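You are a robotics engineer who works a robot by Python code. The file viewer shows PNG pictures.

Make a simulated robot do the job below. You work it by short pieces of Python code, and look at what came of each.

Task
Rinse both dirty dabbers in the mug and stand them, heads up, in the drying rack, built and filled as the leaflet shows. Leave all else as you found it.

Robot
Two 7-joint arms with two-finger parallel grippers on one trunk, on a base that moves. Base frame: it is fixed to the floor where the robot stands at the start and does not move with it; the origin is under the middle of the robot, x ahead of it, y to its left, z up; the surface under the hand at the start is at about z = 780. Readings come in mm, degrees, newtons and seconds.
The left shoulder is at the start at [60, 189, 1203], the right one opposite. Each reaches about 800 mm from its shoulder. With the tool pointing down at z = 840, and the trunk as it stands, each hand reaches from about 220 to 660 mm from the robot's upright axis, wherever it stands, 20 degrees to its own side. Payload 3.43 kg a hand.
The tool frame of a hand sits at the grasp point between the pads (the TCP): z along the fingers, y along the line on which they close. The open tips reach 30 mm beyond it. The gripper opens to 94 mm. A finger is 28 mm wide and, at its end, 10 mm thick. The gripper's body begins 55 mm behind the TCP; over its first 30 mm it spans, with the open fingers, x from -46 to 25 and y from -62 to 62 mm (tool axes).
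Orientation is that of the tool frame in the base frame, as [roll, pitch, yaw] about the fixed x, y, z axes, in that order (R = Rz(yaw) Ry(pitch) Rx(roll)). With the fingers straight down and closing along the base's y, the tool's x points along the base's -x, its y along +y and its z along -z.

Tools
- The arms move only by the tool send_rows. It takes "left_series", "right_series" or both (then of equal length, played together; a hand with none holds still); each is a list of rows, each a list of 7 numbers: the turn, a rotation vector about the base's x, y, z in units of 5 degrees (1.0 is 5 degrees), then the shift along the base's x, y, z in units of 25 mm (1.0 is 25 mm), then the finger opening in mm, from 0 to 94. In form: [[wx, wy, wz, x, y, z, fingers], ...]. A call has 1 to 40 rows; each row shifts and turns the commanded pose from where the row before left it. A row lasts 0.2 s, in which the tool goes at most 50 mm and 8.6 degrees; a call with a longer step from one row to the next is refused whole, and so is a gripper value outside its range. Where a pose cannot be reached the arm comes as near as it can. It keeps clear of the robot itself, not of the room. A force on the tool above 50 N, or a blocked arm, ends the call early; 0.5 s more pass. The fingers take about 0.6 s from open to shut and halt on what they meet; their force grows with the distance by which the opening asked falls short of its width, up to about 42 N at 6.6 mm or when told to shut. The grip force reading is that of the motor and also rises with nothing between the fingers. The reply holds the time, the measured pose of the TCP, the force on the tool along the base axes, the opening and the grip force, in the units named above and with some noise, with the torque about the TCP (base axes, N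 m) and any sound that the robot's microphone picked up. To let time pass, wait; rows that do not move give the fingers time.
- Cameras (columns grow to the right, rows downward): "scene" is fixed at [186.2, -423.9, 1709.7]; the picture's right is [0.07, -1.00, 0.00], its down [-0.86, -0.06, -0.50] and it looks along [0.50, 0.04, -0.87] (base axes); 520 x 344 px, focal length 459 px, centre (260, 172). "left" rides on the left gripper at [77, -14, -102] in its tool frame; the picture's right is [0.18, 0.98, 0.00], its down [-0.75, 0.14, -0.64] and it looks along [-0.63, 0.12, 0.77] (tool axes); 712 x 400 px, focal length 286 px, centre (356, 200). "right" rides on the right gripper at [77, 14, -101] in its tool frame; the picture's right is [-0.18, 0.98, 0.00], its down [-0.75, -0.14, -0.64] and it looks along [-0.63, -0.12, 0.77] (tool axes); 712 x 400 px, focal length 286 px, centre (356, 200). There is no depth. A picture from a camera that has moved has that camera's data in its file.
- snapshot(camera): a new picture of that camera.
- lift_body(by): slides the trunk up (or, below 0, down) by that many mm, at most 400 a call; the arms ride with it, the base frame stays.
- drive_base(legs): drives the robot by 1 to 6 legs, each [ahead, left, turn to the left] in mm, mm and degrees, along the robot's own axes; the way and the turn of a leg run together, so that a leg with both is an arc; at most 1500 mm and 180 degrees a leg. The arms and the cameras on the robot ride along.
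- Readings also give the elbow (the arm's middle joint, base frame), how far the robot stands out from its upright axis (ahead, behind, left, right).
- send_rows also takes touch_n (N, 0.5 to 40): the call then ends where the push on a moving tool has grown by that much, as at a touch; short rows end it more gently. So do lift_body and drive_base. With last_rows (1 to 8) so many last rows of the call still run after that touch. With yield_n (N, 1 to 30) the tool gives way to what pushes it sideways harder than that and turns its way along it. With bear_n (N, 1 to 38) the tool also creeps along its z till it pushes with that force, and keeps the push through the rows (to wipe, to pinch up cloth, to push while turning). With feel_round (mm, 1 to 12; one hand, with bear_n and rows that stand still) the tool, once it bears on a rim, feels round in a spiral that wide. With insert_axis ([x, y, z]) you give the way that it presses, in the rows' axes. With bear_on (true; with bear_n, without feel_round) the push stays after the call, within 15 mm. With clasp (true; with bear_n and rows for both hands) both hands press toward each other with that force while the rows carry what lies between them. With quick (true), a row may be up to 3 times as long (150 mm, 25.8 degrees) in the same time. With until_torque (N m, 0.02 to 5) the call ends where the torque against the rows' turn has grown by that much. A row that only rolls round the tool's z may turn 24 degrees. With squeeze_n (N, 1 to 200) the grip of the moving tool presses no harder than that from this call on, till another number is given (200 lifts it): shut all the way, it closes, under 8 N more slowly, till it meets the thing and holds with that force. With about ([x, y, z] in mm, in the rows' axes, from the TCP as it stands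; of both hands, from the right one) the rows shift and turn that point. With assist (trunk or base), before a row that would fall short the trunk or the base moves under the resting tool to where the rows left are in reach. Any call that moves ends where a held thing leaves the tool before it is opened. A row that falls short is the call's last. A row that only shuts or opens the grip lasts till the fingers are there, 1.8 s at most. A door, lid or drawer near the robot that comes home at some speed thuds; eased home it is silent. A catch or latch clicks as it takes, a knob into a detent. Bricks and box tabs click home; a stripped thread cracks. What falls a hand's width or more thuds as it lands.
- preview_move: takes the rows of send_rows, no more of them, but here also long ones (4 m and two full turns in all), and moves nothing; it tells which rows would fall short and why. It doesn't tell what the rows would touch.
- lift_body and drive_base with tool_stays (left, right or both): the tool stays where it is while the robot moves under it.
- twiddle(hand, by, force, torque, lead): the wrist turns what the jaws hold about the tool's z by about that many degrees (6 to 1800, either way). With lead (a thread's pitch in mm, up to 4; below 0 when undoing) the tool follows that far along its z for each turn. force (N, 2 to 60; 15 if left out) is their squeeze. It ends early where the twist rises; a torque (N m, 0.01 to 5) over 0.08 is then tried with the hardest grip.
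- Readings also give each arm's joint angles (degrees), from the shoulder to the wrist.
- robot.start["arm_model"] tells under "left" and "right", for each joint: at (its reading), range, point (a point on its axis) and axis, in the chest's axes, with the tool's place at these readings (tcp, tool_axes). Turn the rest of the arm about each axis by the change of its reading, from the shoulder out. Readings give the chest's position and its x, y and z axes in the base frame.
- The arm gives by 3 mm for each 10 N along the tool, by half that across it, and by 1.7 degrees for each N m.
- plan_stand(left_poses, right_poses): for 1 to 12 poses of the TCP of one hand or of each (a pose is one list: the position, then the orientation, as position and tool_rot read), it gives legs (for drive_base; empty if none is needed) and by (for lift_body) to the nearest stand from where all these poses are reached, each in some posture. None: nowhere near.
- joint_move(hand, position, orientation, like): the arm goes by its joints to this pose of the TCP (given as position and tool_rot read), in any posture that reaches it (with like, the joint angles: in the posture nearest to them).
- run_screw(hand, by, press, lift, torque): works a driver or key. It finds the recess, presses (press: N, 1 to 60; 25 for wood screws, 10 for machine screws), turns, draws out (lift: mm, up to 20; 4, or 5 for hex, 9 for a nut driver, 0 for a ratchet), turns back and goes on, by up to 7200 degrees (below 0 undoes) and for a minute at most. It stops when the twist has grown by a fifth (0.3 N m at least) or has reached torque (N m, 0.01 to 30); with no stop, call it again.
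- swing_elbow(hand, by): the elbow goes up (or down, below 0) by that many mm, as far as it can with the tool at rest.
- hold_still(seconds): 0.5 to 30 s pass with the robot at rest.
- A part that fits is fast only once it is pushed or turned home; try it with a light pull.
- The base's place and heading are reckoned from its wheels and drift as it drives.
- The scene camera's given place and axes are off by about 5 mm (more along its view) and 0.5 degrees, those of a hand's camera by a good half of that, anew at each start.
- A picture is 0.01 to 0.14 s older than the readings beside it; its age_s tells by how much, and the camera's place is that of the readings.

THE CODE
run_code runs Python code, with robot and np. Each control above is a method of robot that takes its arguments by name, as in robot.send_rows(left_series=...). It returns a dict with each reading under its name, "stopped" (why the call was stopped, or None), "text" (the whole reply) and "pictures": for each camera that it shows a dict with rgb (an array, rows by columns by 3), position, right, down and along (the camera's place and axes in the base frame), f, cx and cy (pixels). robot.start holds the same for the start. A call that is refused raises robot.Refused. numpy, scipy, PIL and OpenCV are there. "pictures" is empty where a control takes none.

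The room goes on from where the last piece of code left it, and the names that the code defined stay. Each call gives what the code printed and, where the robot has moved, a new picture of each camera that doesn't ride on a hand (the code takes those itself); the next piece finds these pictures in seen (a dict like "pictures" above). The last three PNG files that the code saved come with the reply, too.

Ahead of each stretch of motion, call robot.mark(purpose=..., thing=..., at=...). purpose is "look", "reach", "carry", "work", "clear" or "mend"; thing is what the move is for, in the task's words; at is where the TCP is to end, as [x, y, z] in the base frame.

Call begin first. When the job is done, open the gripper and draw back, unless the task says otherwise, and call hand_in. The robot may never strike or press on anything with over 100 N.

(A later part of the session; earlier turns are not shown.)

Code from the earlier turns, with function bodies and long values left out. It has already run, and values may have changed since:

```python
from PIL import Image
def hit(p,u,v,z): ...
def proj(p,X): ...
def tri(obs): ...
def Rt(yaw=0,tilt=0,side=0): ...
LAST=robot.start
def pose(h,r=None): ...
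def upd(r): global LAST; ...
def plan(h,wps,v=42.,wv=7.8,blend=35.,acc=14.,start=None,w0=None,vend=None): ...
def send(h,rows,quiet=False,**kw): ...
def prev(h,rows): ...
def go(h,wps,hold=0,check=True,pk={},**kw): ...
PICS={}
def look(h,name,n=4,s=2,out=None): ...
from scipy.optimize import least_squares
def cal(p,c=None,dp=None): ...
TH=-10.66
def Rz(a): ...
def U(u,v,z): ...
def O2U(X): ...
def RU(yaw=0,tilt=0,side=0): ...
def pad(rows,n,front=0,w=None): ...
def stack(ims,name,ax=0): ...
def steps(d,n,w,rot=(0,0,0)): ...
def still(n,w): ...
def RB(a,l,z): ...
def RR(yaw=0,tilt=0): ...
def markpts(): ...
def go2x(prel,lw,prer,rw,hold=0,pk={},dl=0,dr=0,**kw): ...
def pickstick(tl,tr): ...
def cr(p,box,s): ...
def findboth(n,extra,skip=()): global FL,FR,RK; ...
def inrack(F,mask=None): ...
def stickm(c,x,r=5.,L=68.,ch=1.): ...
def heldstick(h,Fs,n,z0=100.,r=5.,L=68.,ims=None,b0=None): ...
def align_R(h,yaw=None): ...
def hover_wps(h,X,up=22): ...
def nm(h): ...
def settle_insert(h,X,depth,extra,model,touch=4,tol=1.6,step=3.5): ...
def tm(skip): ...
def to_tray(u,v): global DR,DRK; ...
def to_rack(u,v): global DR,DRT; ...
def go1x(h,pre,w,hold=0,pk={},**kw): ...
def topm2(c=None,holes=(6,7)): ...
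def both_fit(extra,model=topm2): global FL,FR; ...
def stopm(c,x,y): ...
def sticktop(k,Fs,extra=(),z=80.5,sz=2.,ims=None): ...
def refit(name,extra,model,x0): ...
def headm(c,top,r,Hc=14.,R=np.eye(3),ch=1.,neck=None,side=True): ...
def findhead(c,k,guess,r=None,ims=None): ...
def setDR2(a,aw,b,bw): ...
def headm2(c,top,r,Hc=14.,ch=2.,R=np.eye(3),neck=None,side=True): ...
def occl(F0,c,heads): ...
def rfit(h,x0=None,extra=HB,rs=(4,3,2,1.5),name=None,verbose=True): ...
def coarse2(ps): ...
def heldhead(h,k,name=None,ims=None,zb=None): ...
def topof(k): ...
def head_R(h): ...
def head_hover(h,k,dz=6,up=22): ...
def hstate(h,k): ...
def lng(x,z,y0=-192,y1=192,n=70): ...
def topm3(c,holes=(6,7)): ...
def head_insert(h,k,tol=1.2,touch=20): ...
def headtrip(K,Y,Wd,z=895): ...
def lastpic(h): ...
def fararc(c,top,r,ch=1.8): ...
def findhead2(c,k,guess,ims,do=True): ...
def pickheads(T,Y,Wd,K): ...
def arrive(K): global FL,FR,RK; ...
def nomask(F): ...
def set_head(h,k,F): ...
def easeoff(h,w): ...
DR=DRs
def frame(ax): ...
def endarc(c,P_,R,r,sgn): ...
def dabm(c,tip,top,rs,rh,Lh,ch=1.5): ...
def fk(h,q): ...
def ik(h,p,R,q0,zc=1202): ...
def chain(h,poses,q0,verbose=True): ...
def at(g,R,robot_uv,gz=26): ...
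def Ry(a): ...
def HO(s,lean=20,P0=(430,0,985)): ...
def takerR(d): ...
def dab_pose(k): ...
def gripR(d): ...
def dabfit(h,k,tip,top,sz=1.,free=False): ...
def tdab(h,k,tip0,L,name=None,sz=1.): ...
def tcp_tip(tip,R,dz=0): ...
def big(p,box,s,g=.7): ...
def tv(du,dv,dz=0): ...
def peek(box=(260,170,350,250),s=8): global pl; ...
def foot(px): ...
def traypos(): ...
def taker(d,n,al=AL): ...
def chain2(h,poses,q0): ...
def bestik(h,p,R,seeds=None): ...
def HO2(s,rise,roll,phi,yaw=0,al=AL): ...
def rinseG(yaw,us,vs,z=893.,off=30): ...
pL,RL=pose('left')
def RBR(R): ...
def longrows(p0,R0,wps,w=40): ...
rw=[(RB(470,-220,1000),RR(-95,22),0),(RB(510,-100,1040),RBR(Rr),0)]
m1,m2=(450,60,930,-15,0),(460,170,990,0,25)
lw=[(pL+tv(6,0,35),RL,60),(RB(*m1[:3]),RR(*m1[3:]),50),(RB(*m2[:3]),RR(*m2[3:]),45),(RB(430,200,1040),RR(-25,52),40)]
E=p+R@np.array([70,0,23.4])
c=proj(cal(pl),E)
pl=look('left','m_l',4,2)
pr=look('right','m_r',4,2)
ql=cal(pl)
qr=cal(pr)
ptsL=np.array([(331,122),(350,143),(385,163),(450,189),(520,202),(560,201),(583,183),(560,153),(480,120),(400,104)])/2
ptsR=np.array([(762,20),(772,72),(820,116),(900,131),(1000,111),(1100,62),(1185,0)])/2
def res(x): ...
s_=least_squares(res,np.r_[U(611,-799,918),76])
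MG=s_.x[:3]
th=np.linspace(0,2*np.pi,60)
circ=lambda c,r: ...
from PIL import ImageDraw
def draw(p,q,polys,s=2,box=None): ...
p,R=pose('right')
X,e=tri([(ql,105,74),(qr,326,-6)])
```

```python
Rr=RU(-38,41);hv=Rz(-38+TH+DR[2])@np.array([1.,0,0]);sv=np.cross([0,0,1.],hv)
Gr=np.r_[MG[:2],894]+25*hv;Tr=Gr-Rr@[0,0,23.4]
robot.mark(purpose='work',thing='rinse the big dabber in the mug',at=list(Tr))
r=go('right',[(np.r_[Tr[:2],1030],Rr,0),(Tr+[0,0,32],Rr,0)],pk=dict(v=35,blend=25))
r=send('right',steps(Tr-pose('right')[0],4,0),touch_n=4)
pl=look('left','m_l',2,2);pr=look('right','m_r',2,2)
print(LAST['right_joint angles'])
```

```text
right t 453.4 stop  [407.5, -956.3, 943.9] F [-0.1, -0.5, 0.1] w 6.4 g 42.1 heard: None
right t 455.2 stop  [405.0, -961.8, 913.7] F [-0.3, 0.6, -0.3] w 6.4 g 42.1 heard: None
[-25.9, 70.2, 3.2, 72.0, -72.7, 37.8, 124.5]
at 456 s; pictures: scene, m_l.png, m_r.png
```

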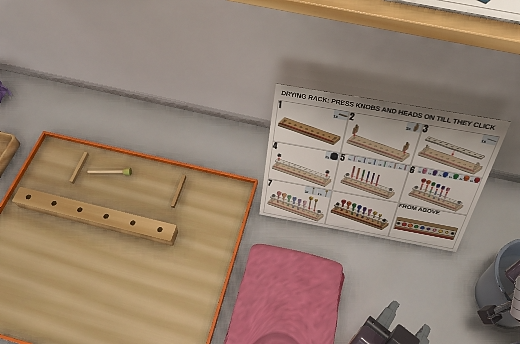

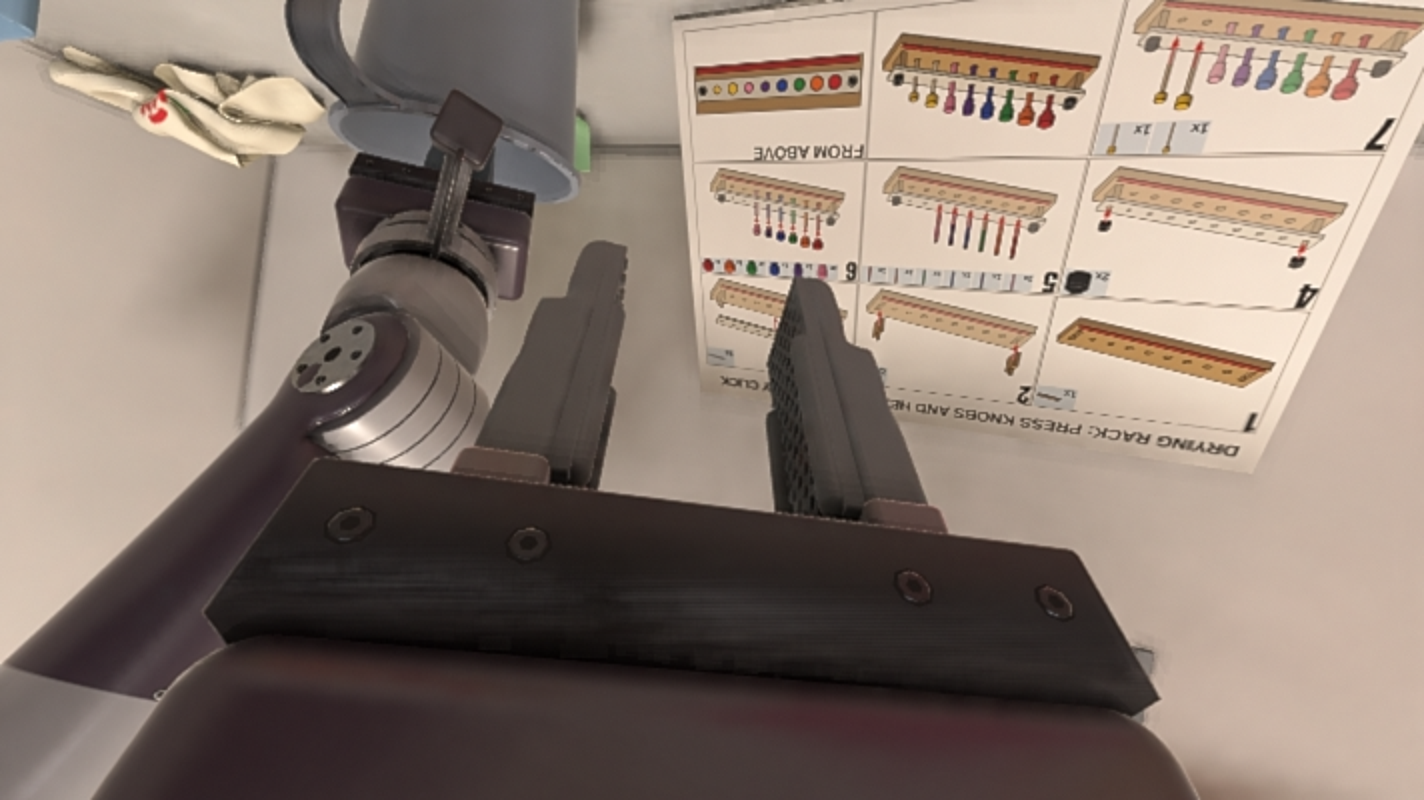

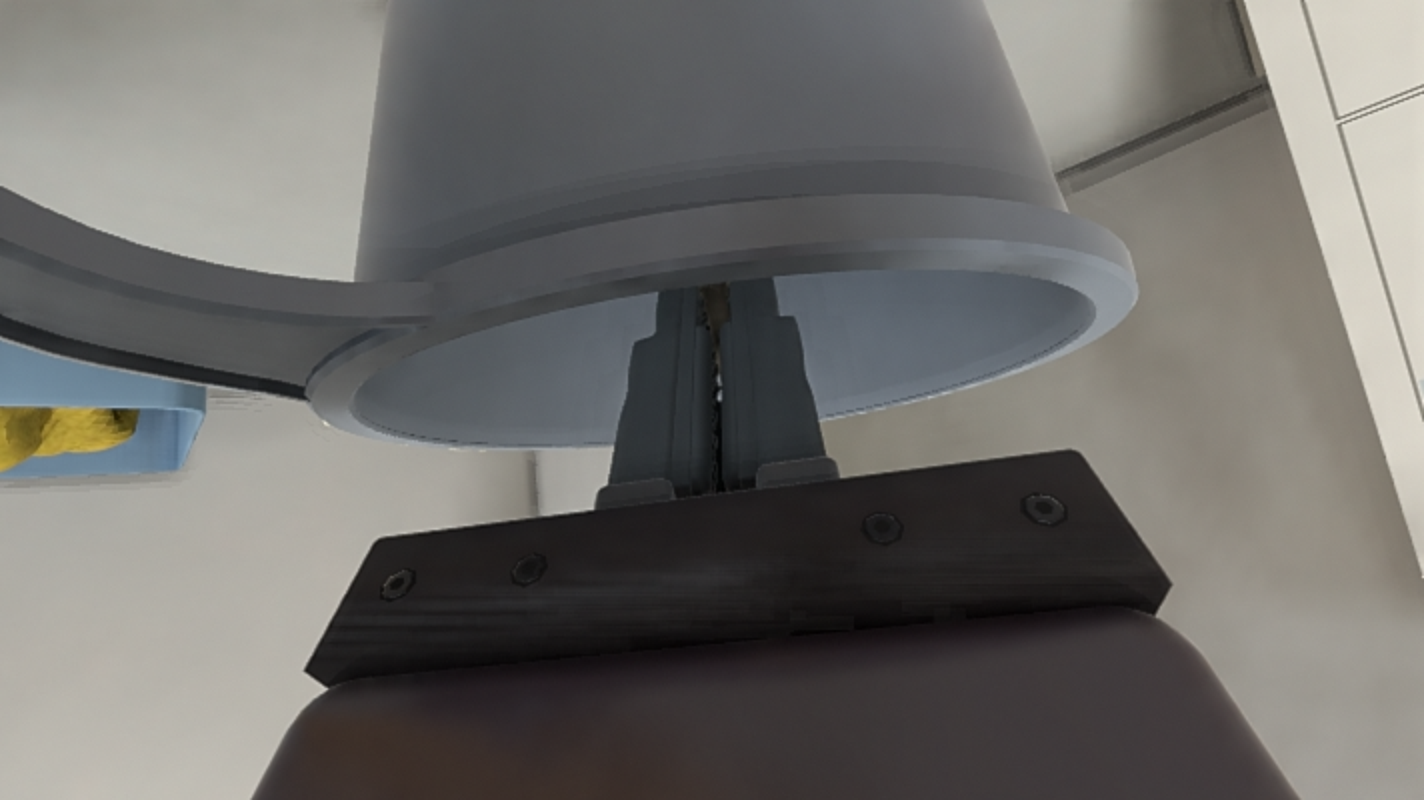

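```python
def swish(h,sv,amp=22,cycles=7,per=4,up=3):
    n=cycles*per;pos=[amp*np.sin(2*np.pi*i/per)*sv+np.array([0,0,up*(np.cos(4*np.pi*i/per)-1)/-2*0]) for i in range(n+1)]
    return [[0,0,0,*(float(a) for a in (pos[i+1]-pos[i])/25),0.] for i in range(n)]
rows=swish('right',sv,24,6,5)
p,R=pose('right')
rows+=plan('right',[(p+[0,0,112],R,0)],v=22,acc=11)
print(len(rows),prev('right',rows))
r=send('right',rows)
pl=look('left','m_l',4,2);pr=look('right','m_r',2,2)
p,R=pose('right');E=p+R@np.array([74,0,30]);c=proj(cal(pl),E);print(c)
stack([cr(pl,(int(c[0])-45,int(c[1])-35,int(c[0])+45,int(c[1])+35),12)[::-1,::-1]],'a.png')
```

```text
37 every row is in reach
right t 463.3 stop  [407.9, -961.2, 1025.3] F [0.1, -0.6, 0.1] w 6.4 g 42.0 heard: None
[228.34 103.49]
at 463 s; pictures: scene, m_l.png, m_r.png, a.png
```

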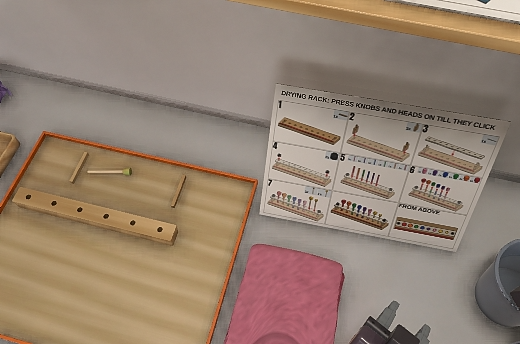

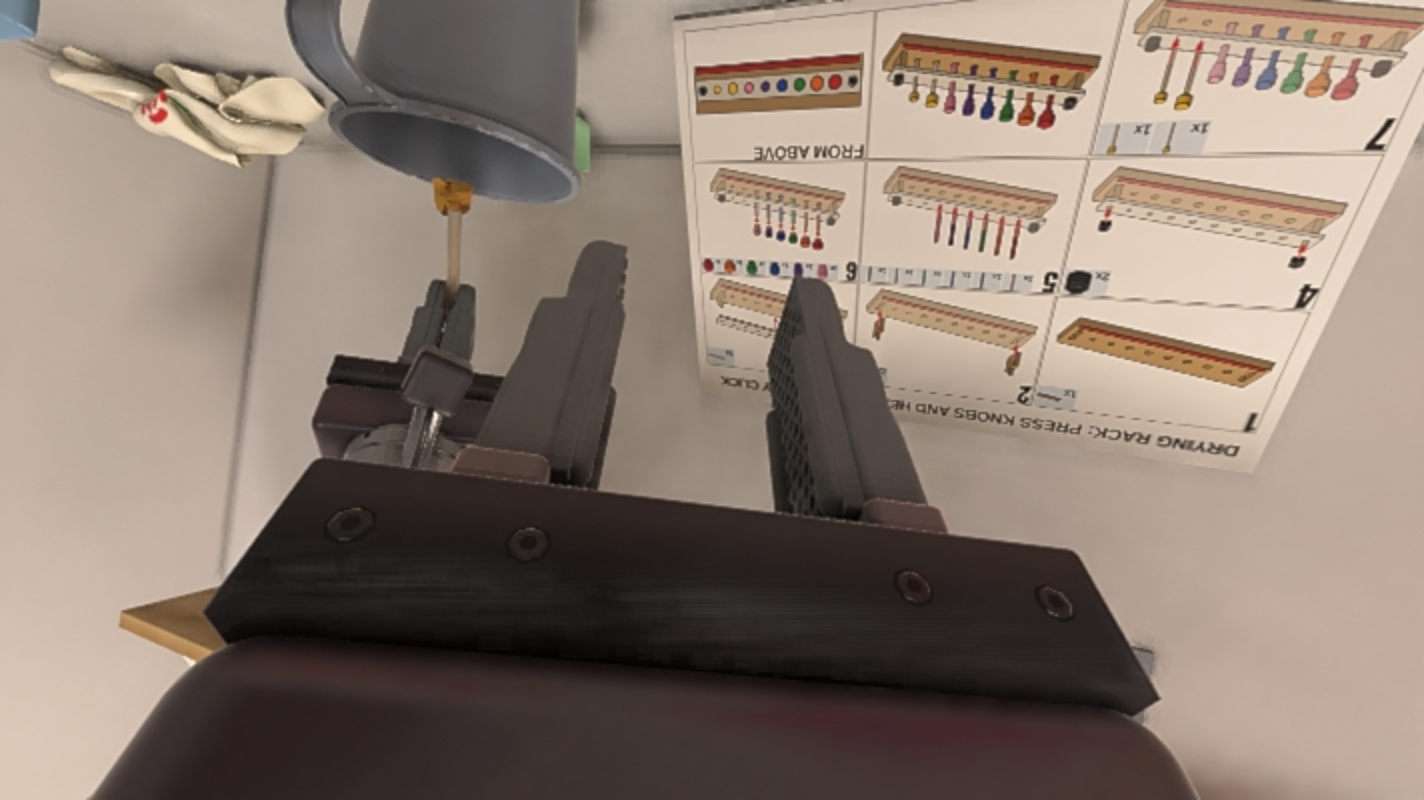

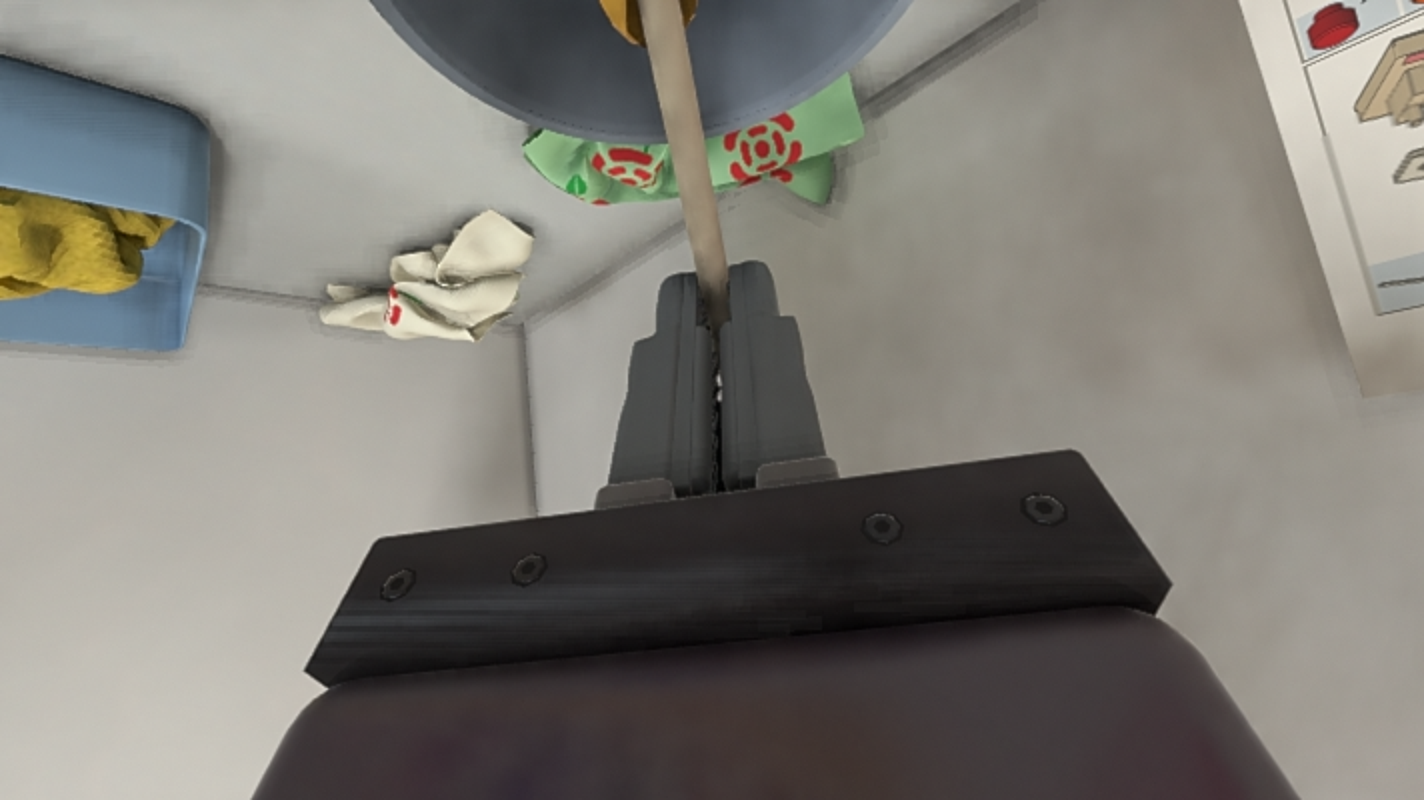

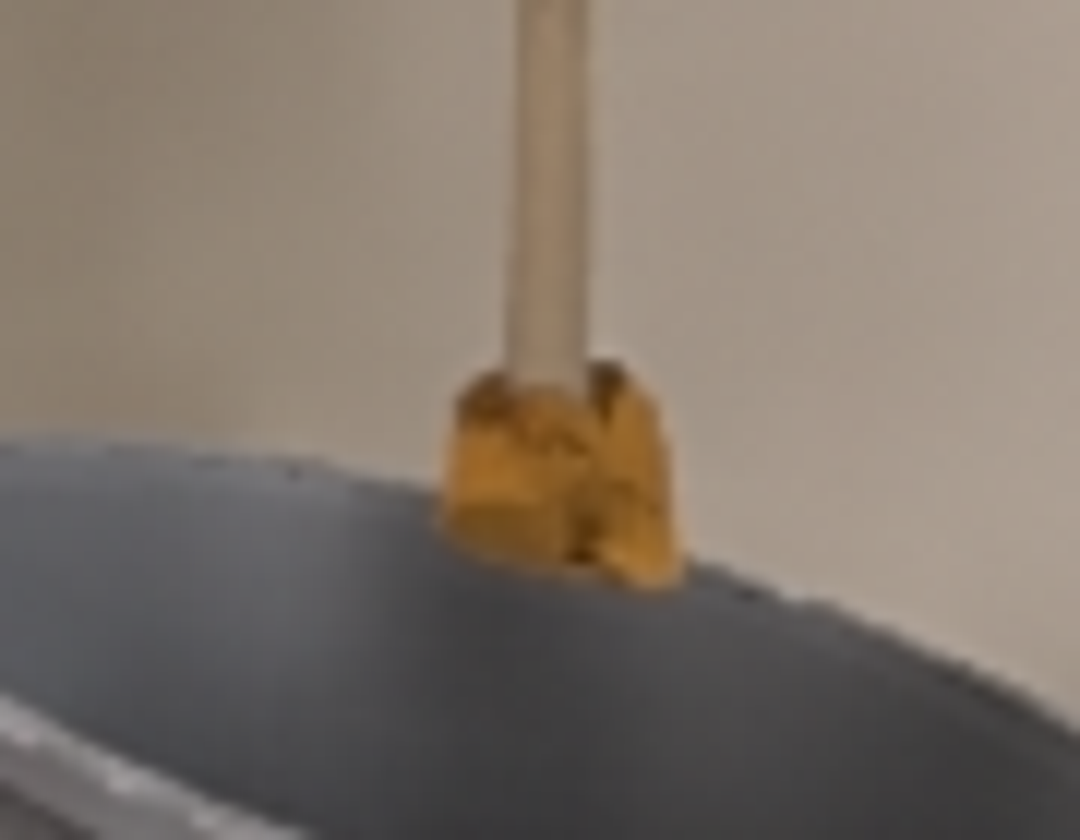

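```python
pr=look('right','m_r',8,2);pl=look('left','m_l',8,2)
PICS['d1_r1_l']=pl;PICS['d1_r1_r']=pr
def hue(a):
    a=a.astype(float);return (a[...,0]-a[...,1])/np.maximum(a[...,0]-a[...,2],1)
np.set_printoptions(linewidth=200)
A=pl['rgb'][89:108,216:237];print(np.round(hue(A)*100*((A[...,0].astype(int)-A[...,2])>70)).astype(int))
B=PICS['d1_dirty']['rgb'][61:88,87:120];print(np.round(hue(B)*100*((B[...,0].astype(int)-B[...,2])>70)).astype(int)[::2,::2])
C=pr['rgb'][0:22,298:352];print(np.round(hue(C)*100*((C[...,0].astype(int)-C[...,2])>70)).astype(int)[::2,::2])
stack([cr(pr,(290,0,360,30),14),cr(PICS['d1_dirty'],(70,55,140,95),14),cr(pl,(190,80,260,115),14)],'a.png')
```

```text
[[ 0  0  0  0  0  0  0  0  0  0  0  0  0  0  0  0  0  0  0  0  0]
 [ 0 47 45 46 46 47  0  0  0  0  0  0  0  0  0  0  0  0  0  0  0]
 [48 45 44 44 44 45 46 47  0  0  0  0  0  0  0  0  0  0  0  0  0]
 [48 45 44 44 44 45 46 46 46 46 46 46 46 47 46  0  0  0  0  0  0]
 [ 0 47 45 44 44 45 45 45 46 46 45 46 45 46 44 44 44 46  0  0  0]
 [ 0 48 45 45 45 45 46 46 46 46 46 46 45 45 45 45 45 45 47  0  0]
 [ 0 49 47 46 45 44 46 46 46 46 46 45 45 44 44 45 45 45 47  0  0]
 [ 0 49 46 45 45 45 44 44 46 46 46 45 45 45 45 46 46 46 47 50  0]
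 [ 0 49 47 46 45 44 45 46 46 46 46 46 45 45 45 45 46 46 48 49  0]
 [ 0 49 47 45 45 45 45 45 45 45 45 46 45 45 45 45 45 47 48 50  0]
 [ 0  0 47 45 45 44 45 45 45 45 46 46 45 45 46 45 45 46 48 49  0]
 [ 0  0 48 45 45 45 46 45 45 46 46 46 46 46 46 45 46 47 48  0  0]
 [ 0  0 48 46 45 45 45 46 45 45 46 47 47 47 47 47 46 47 49  0  0]
 [ 0  0 48 47 45 44 45 45 45 45 46 47 47 50 48 47 46 48  0  0  0]
 [ 0  0  0 47 46 45 45 47 46 46 47 48 49 51 51 49 48 49  0  0  0]
 [ 0  0  0 49 47 47 46  0  0 48 48 49 50 53  0  0 49  0  0  0  0]
 [ 0  0  0  0 48 47  0  0  0  0  0  0  0  0  0  0  0  0  0  0  0]
 [ 0  0  0  0  0  0  0  0  0  0  0  0  0  0  0  0  0  0  0  0  0]
 [ 0  0  0  0  0  0  0  0  0  0  0  0  0  0  0  0  0  0  0  0  0]]
[[ 0  0  0  0  0  0  0  0  0  0  0  0  0  0 64  0  0]
 [ 0 57 59  0  0  0  0  0  0  0  0  0  0  0 67 75  0]
 [ 0 54 55 60 66 68 66 62 61 62 65 68  0  0  0 69  0]
 [ 0 55 55 56 58 63 66 63 62 61 61 64 66 68 70  0  0]
 [ 0  0 60 56 54 58 59 60 60 61 60 60 60 62 63 64  0]
 [ 0  0 74 69 60 57 56 55 56 57 59 60 60 61 59 62  0]
 [ 0  0 83 86 73 60 55 53 53 55 58 59 60 59 58 60  0]
 [ 0  0 84 84 80 67 56 53 53 55 56 56 58 58 58 62  0]
 [ 0  0 78 80 78 82 72 61 59 60 58 57 59 60 64 68  0]
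 [ 0  0  0 75 71 83 89 79 73 74 70 63 62 66 70 75  0]
 [ 0  0  0 69 65 66  0 87 85 85 79  0  0 70 77 78  0]
 [ 0  0  0  0 61  0  0  0  0  0  0  0  0  0 71 72  0]
 [ 0  0  0  0  0  0  0  0  0  0  0  0  0  0  0 66  0]
 [ 0  0  0  0  0  0  0  0  0  0  0  0  0  0  0  0 55]]
[[ 0 38 35 34 34 34 35 37  0  0  0  0  0  0  0  0  0  0  0  0  0  0  0  0  0  0  0]
 [ 0  0 36 35 34 35 35 38  0  0  0  0  0  0  0  0  0  0  0  0  0  0  0  0  0  0  0]
 [ 0  0 38 35 34 34 36 37  0  0  0  0  0  0  0  0  0  0  0  0  0  0  0  0  0  0  0]
 [ 0  0  0 37 35 35 37 37  0  0  0  0  0  0  0  0  0  0  0  0  0  0  0  0  0  0  0]
 [ 0  0  0  0 36 36 37 38  0  0  0  0  0  0  0  0  0  0  0  0  0  0  0  0  0  0  0]
 [ 0  0  0  0 38 36 38 37  0  0  0  0  0  0  0  0  0  0  0  0  0  0  0  0  0  0  0]
 [ 0  0  0  0  0 39 38 38  0  0  0  0  0  0  0  0  0  0  0  0  0  0  0  0  0  0  0]
 [ 0  0  0  0  0  0 40 38  0  0  0  0  0  0  0  0  0  0  0  0  0  0  0  0  0  0  0]
 [ 0  0  0  0  0  0  0 40 41  0  0  0  0  0  0  0  0  0  0  0  0  0  0  0  0  0  0]
 [ 0  0  0  0  0  0  0  0 42  0  0  0  0  0  0  0  0  0  0  0  0  0  0  0  0  0  0]
 [ 0  0  0  0  0  0  0  0  0  0  0  0  0  0  0  0  0  0  0  0  0  0  0  0  0  0  0]]
at 463 s; pictures: m_r.png, m_l.png, a.png
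```

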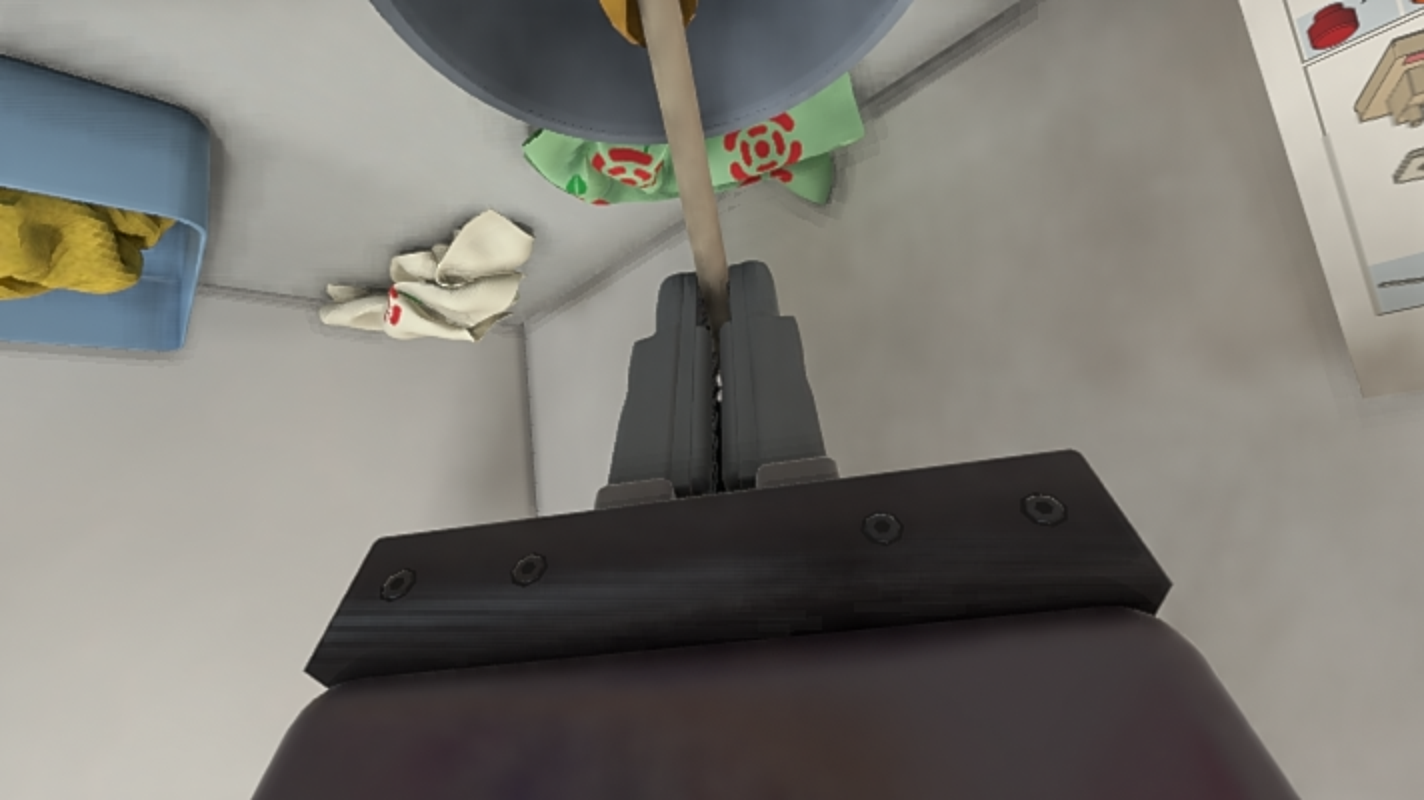

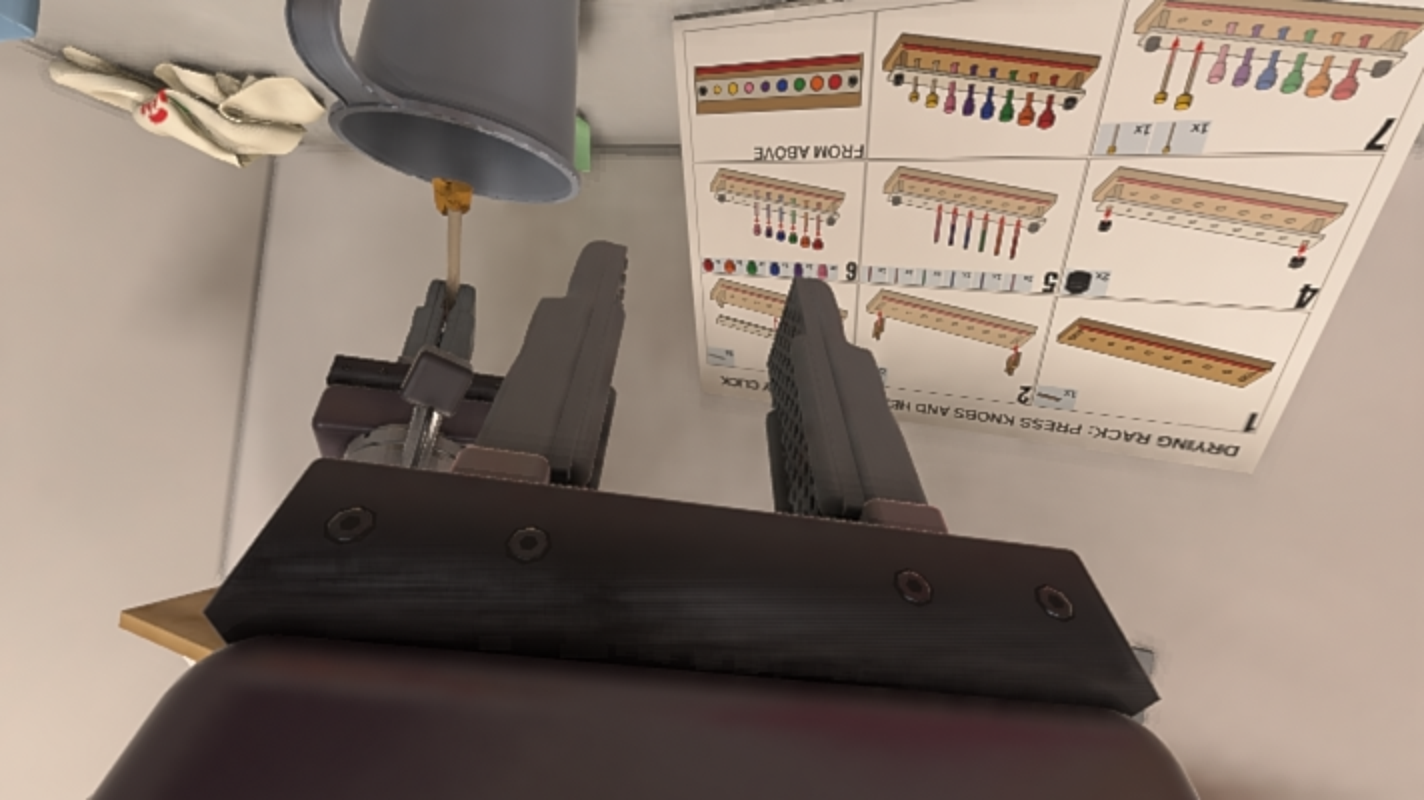

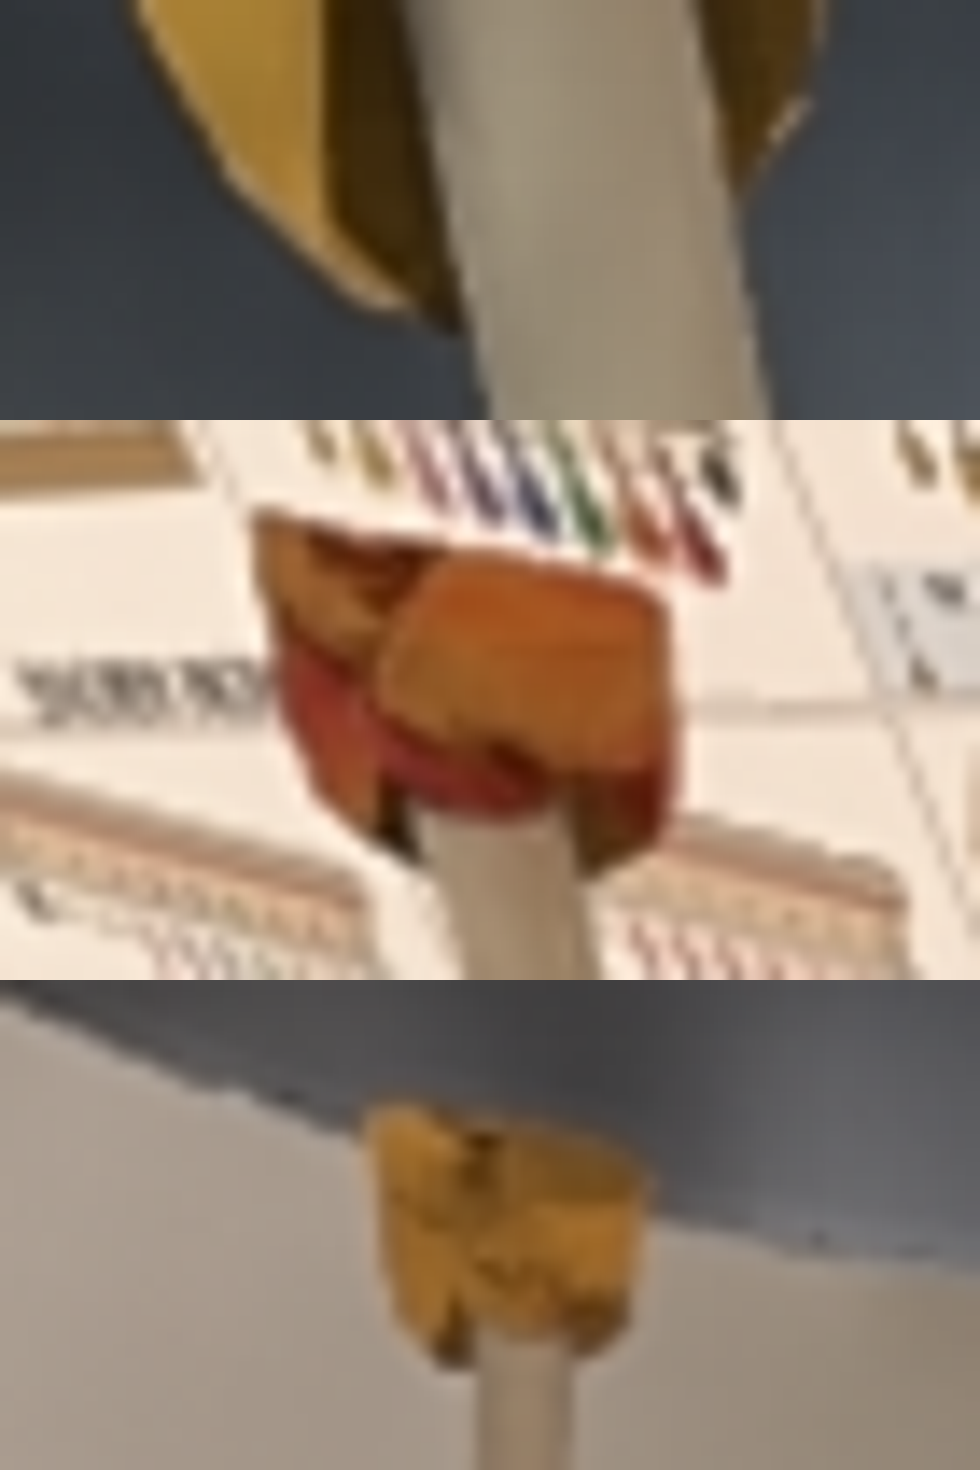

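```python
p,R=pose('right');T2=np.r_[Tr[:2],909.5]
robot.mark(purpose='work',thing='rinse the big dabber in the mug',at=list(T2))
rows=plan('right',[(T2,R,0)],v=26,acc=13)+swish('right',sv,24,5,5)+plan('right',[(T2+[0,0,116],R,0)],v=22,acc=11,start=(T2,R))
print(len(rows),prev('right',rows))
r=send('right',rows)
r=upd(robot.hold_still(seconds=2));print({k:r[k] for k in r if 'sound' in k or 'heard' in k})
pr=look('right','m_r',8,2);pl=look('left','m_l',8,2)
A=pl['rgb'][89:108,216:237];print(np.round(hue(A)*100*((A[...,0].astype(int)-A[...,2])>70)).astype(int))
C=pr['rgb'][0:22,298:352];print(np.round(hue(C)*100*((C[...,0].astype(int)-C[...,2])>70)).astype(int)[::2,:20:2])
stack([cr(pr,(290,0,360,30),14),cr(PICS['d1_r1_l'],(190,80,260,115),14),cr(pl,(190,80,260,115),14)],'a.png')
```

```text
38 every row is in reach
right t 471.3 stop  [403.1, -960.4, 1025.8] F [-0.3, -0.8, 0.1] w 6.4 g 42.3 heard: None
{}
[[47 47 48 48  0  0  0  0  0  0  0  0  0  0  0  0  0  0  0  0  0]
 [46 45 45 45 47 48  0  0  0  0  0  0  0  0  0  0  0  0  0  0  0]
 [45 44 44 45 46 47 47  0 48 49 49  0  0  0  0  0  0  0  0  0  0]
 [45 44 44 45 45 46 46 45 47 46 47 48 47 47  0  0  0  0  0  0  0]
 [45 44 44 45 44 45 45 45 46 46 47 47 46 46 45 46 47  0  0  0  0]
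 [45 45 43 44 45 45 45 45 45 45 46 45 44 45 45 45 47 49  0  0  0]
 [45 45 44 44 45 44 45 45 45 45 44 45 45 45 45 45 47 50  0  0  0]
 [46 44 44 44 45 44 45 44 44 44 45 45 44 46 46 46 47 49  0  0  0]
 [45 45 44 44 45 44 44 44 44 44 44 45 44 45 45 46 47 49  0  0  0]
 [46 45 45 44 44 43 44 44 43 44 44 45 46 45 46 47 47 49  0  0  0]
 [48 45 44 44 45 44 44 44 43 44 44 46 46 45 46 46 48 50  0  0  0]
 [48 46 44 45 45 44 44 45 44 45 45 45 46 46 46 47 48  0  0  0  0]
 [ 0 46 46 45 44 45 45 45 45 45 45 46 47 48 47 47 48  0  0  0  0]
 [ 0 46 45 45 44 45 45 45 45 45 47 47 48  0 47 47 49  0  0  0  0]
 [ 0  0 46 46 46 45 47 46 46 46 47 49  0  0  0  0  0  0  0  0  0]
 [ 0  0 48 47  0  0  0  0 49 48 49  0  0  0  0  0  0  0  0  0  0]
 [ 0  0  0  0  0  0  0  0  0  0  0  0  0  0  0  0  0  0  0  0  0]
 [ 0  0  0  0  0  0  0  0  0  0  0  0  0  0  0  0  0  0  0  0  0]
 [ 0  0  0  0  0  0  0  0  0  0  0  0  0  0  0  0  0  0  0  0  0]]
[[ 0 41 39 38 37 38 38 38  0  0]
 [ 0  0 39 38 37 37 38 38  0  0]
 [ 0  0 41 39 38 38 37 37  0  0]
 [ 0  0  0 40 38 37 38 38  0  0]
 [ 0  0  0  0 39 38 37 39  0  0]
 [ 0  0  0  0 40 38 38 39  0  0]
 [ 0  0  0  0  0 38 37 38  0  0]
 [ 0  0  0  0  0  0 38 39  0  0]
 [ 0  0  0  0  0  0  0 41 41  0]
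 [ 0  0  0  0  0  0  0  0 41 40]
 [ 0  0  0  0  0  0  0  0  0 42]]
at 473 s; pictures: scene, m_r.png, m_l.png, a.png
```

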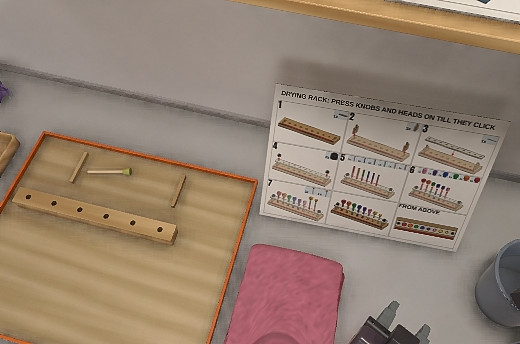

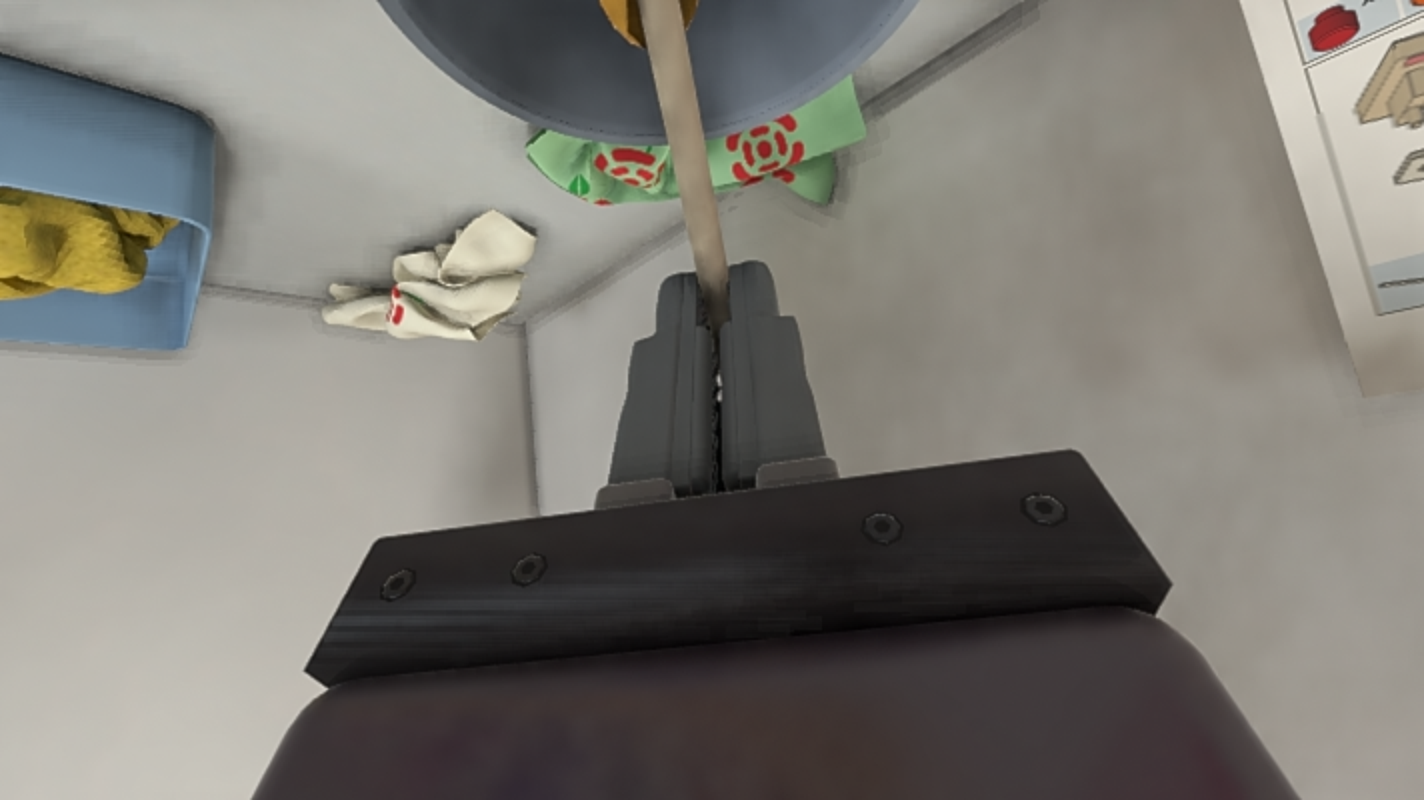

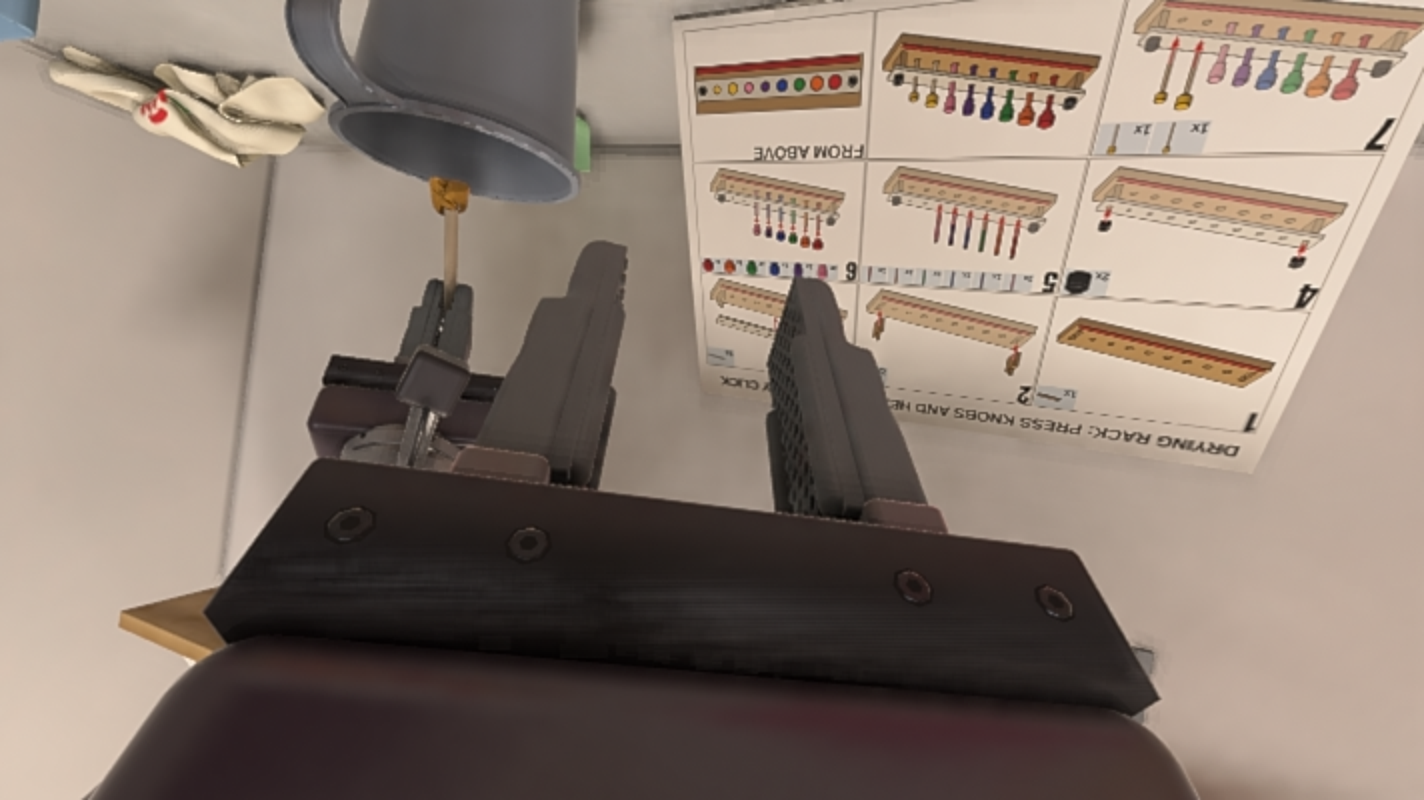

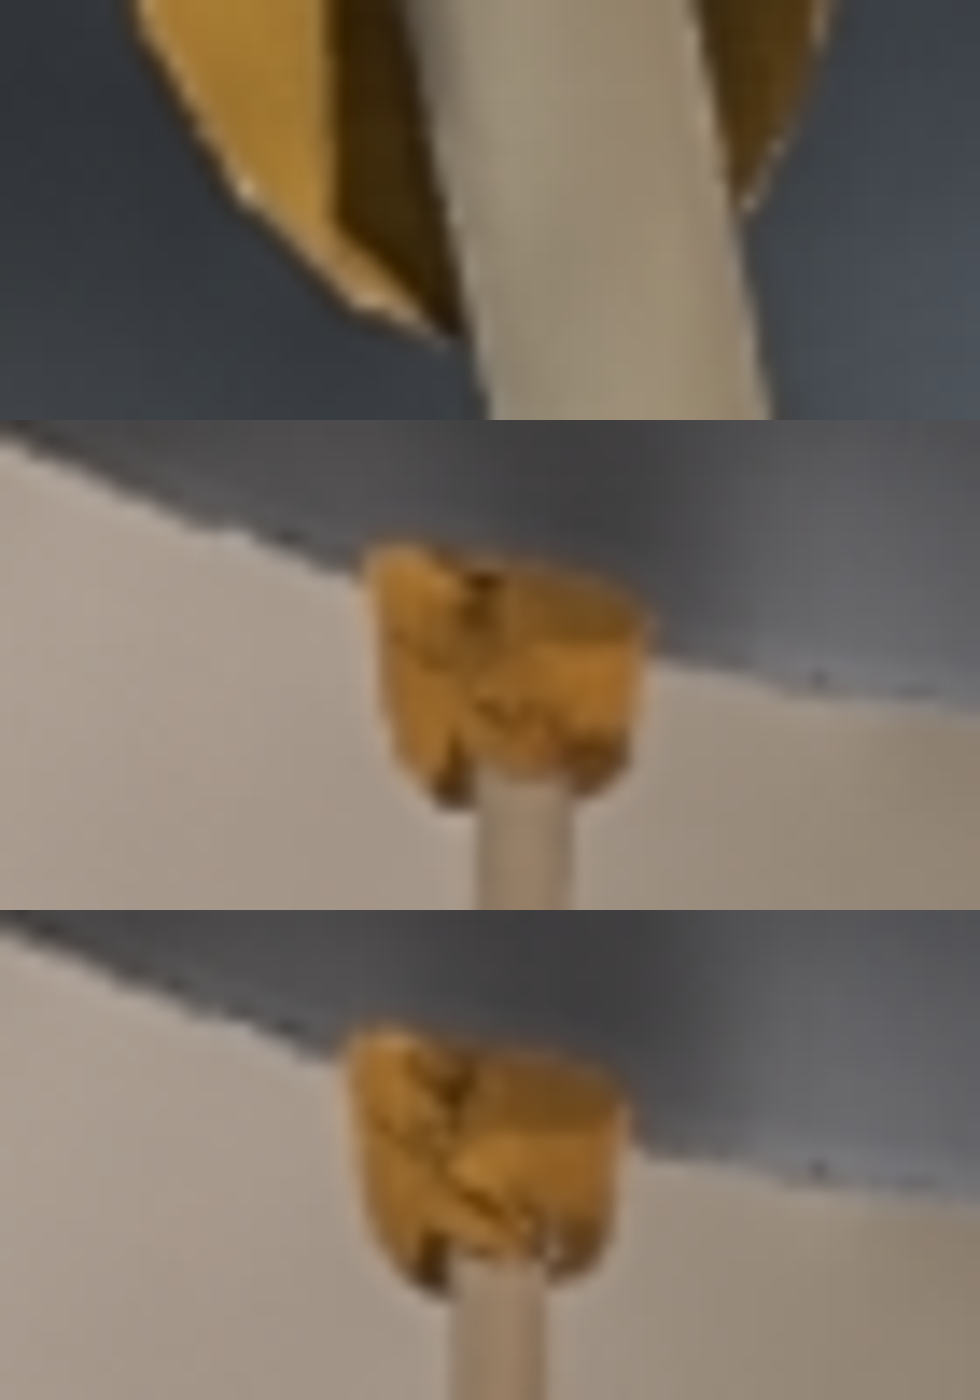

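```python
AL=62.
qL=LAST['left_joint angles'];qR=LAST['right_joint angles']
for rise,roll,phi,Pp in((30,15,105,(480,-20,1010)),(30,20,105,(490,-30,1010)),(35,20,105,(500,-30,1010)),(30,10,100,(490,-30,1010))):
    Rg,Rk,d=HO2(1,rise,roll,phi,al=AL);P=np.array(Pp,float)
    a=chain2('right',[('ho',P-Rg@[0,0,23.4],Rg)],qR)[0]
    b=chain2('left',[('pre',P+39*d-Rk@[0,0,71],Rk),('ho',P+39*d-Rk@[0,0,26],Rk),('hov',np.array([367,-131,905.])-Rt(-9,AL)@[0,0,26],Rt(-9,AL)),('ins',np.array([367,-131,855.])-Rt(-9,AL)@[0,0,26],Rt(-9,AL))],qL)
    print(rise,roll,phi,a[1:],[x[1:] for x in b])
    lw=[(RB(*(P+39*d-Rk@[0,0,71])),RBR(Rk),36),(RB(*(P+39*d-Rk@[0,0,26])),RBR(Rk),36)];rw=[(RB(*(P-Rg@[0,0,23.4])),RBR(Rg),0)]
    A=still(4,40)+plan('left',lw);B=plan('right',rw);n=max(len(A),len(B))
    print(n,robot.preview_move(left_series=pad(A,n),right_series=pad(B,n))['text'][:300])
```

```text
30 15 105 (array([-8., 24., 29., 98., 71., 29., 31.]), np.float64(0.0), 23, 26) [(array([-31.,  14.,  64., 113.,  13., -89.,  66.]), np.float64(0.0), 24, 26), (array([-28.,  19.,  60., 105.,  11., -83.,  64.]), np.float64(0.0), 27, 32), (array([-70.,  45.,  43.,  91.,  61., -62.,  -0.]), np.float64(0.0), 35, 52), (array([-70.,  55.,  44.,  83.,  60., -63.,   2.]), np.float64(0.0), 51, 51)]
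17 every row is in reach
30 20 105 (array([-7., 17., 40., 92., 77., 28., 23.]), np.float64(0.0), 24, 27) [(array([-33.,  16.,  69., 104.,  15., -93.,  64.]), np.float64(0.0), 22, 22), (array([-30.,  21.,  65.,  97.,  13., -86.,  62.]), np.float64(0.0), 24, 29), (array([-70.,  44.,  46.,  89.,  61., -62.,  -1.]), np.float64(0.0), 32, 49), (array([-70.,  54.,  46.,  81.,  60., -63.,   1.]), np.float64(0.0), 49, 49)]
17 every row is in reach
35 20 105 (array([-4., 23., 36., 92., 79., 34., 18.]), np.float64(0.0), 21, 21) [(array([-35.,  17.,  65., 106.,  20., -89.,  60.]), np.float64(0.0), 24, 26), (array([-31.,  22.,  62.,  98.,  16., -83.,  58.]), np.float64(0.0), 27, 32), (array([-70.,  44.,  46.,  90.,  61., -62.,  -1.]), np.float64(0.0), 35, 49), (array([-70.,  54.,  46.,  82.,  60., -63.,   1.]), np.float64(0.0), 49, 49)]
16 every row is in reach
30 10 100 (array([ -6.,  34.,  14., 101.,  60.,  34.,  42.]), np.float64(0.0), 21, 21) [(array([-28.,  15.,  61., 113.,   8., -86.,  64.]), np.float64(0.0), 24, 29), (array([-27.,  21.,  57., 105.,   7., -80.,  63.]), np.float64(0.0), 30, 35), (array([-70.,  46.,  42.,  92.,  61., -62.,   0.]), np.float64(0.0), 37, 53), (array([-70.,  56.,  43.,  84.,  60., -63.,   2.]), np.float64(0.0), 52, 52)]
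17 every row is in reach
at 473 s; pictures: scene
```

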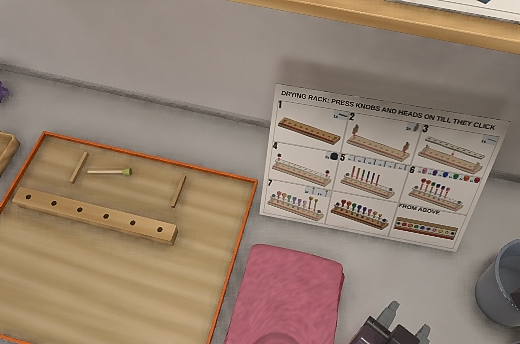

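```python
Rg,Rk,d=HO2(1,30,15,105,al=AL);P=np.array([485,-25,1010.])
RgO,RkO,dO,PO=RBR(Rg),RBR(Rk),RBR(d),RB(*P)
robot.mark(purpose='carry',thing='big dabber (hand it to the left hand)',at=list(PO-RgO@[0,0,23.4]))
p,R=pose('right')
r=go2x([],[(PO+39*dO-RkO@[0,0,66],RkO,34)],[],[(PO-RgO@[0,0,23.4],RgO,0)],dl=5,hold=2,pk=dict(v=36,wv=7))
print(LAST['left_joint angles'],LAST['right_joint angles'])
pr=look('right','h_r',4,2);pl=look('left','h_l',4,2)
```

```text
left t 478.0 stop  [239.3, -834.4, 1042.0] F [0.13, 0.04, -0.07] w 34.5 g 0.2 heard: None
right t 478.0 stop  [282.6, -911.9, 1028.4] F [-0.31, 0.4, -0.13] w 6.4 g 42.2 heard: None
[-32.8, 4.5, 77.0, 100.9, 15.8, -80.8, 63.6] [-7.0, 22.2, 33.8, 93.5, 69.5, 30.2, 31.0]
at 478 s; pictures: scene, h_r.png, h_l.png
```

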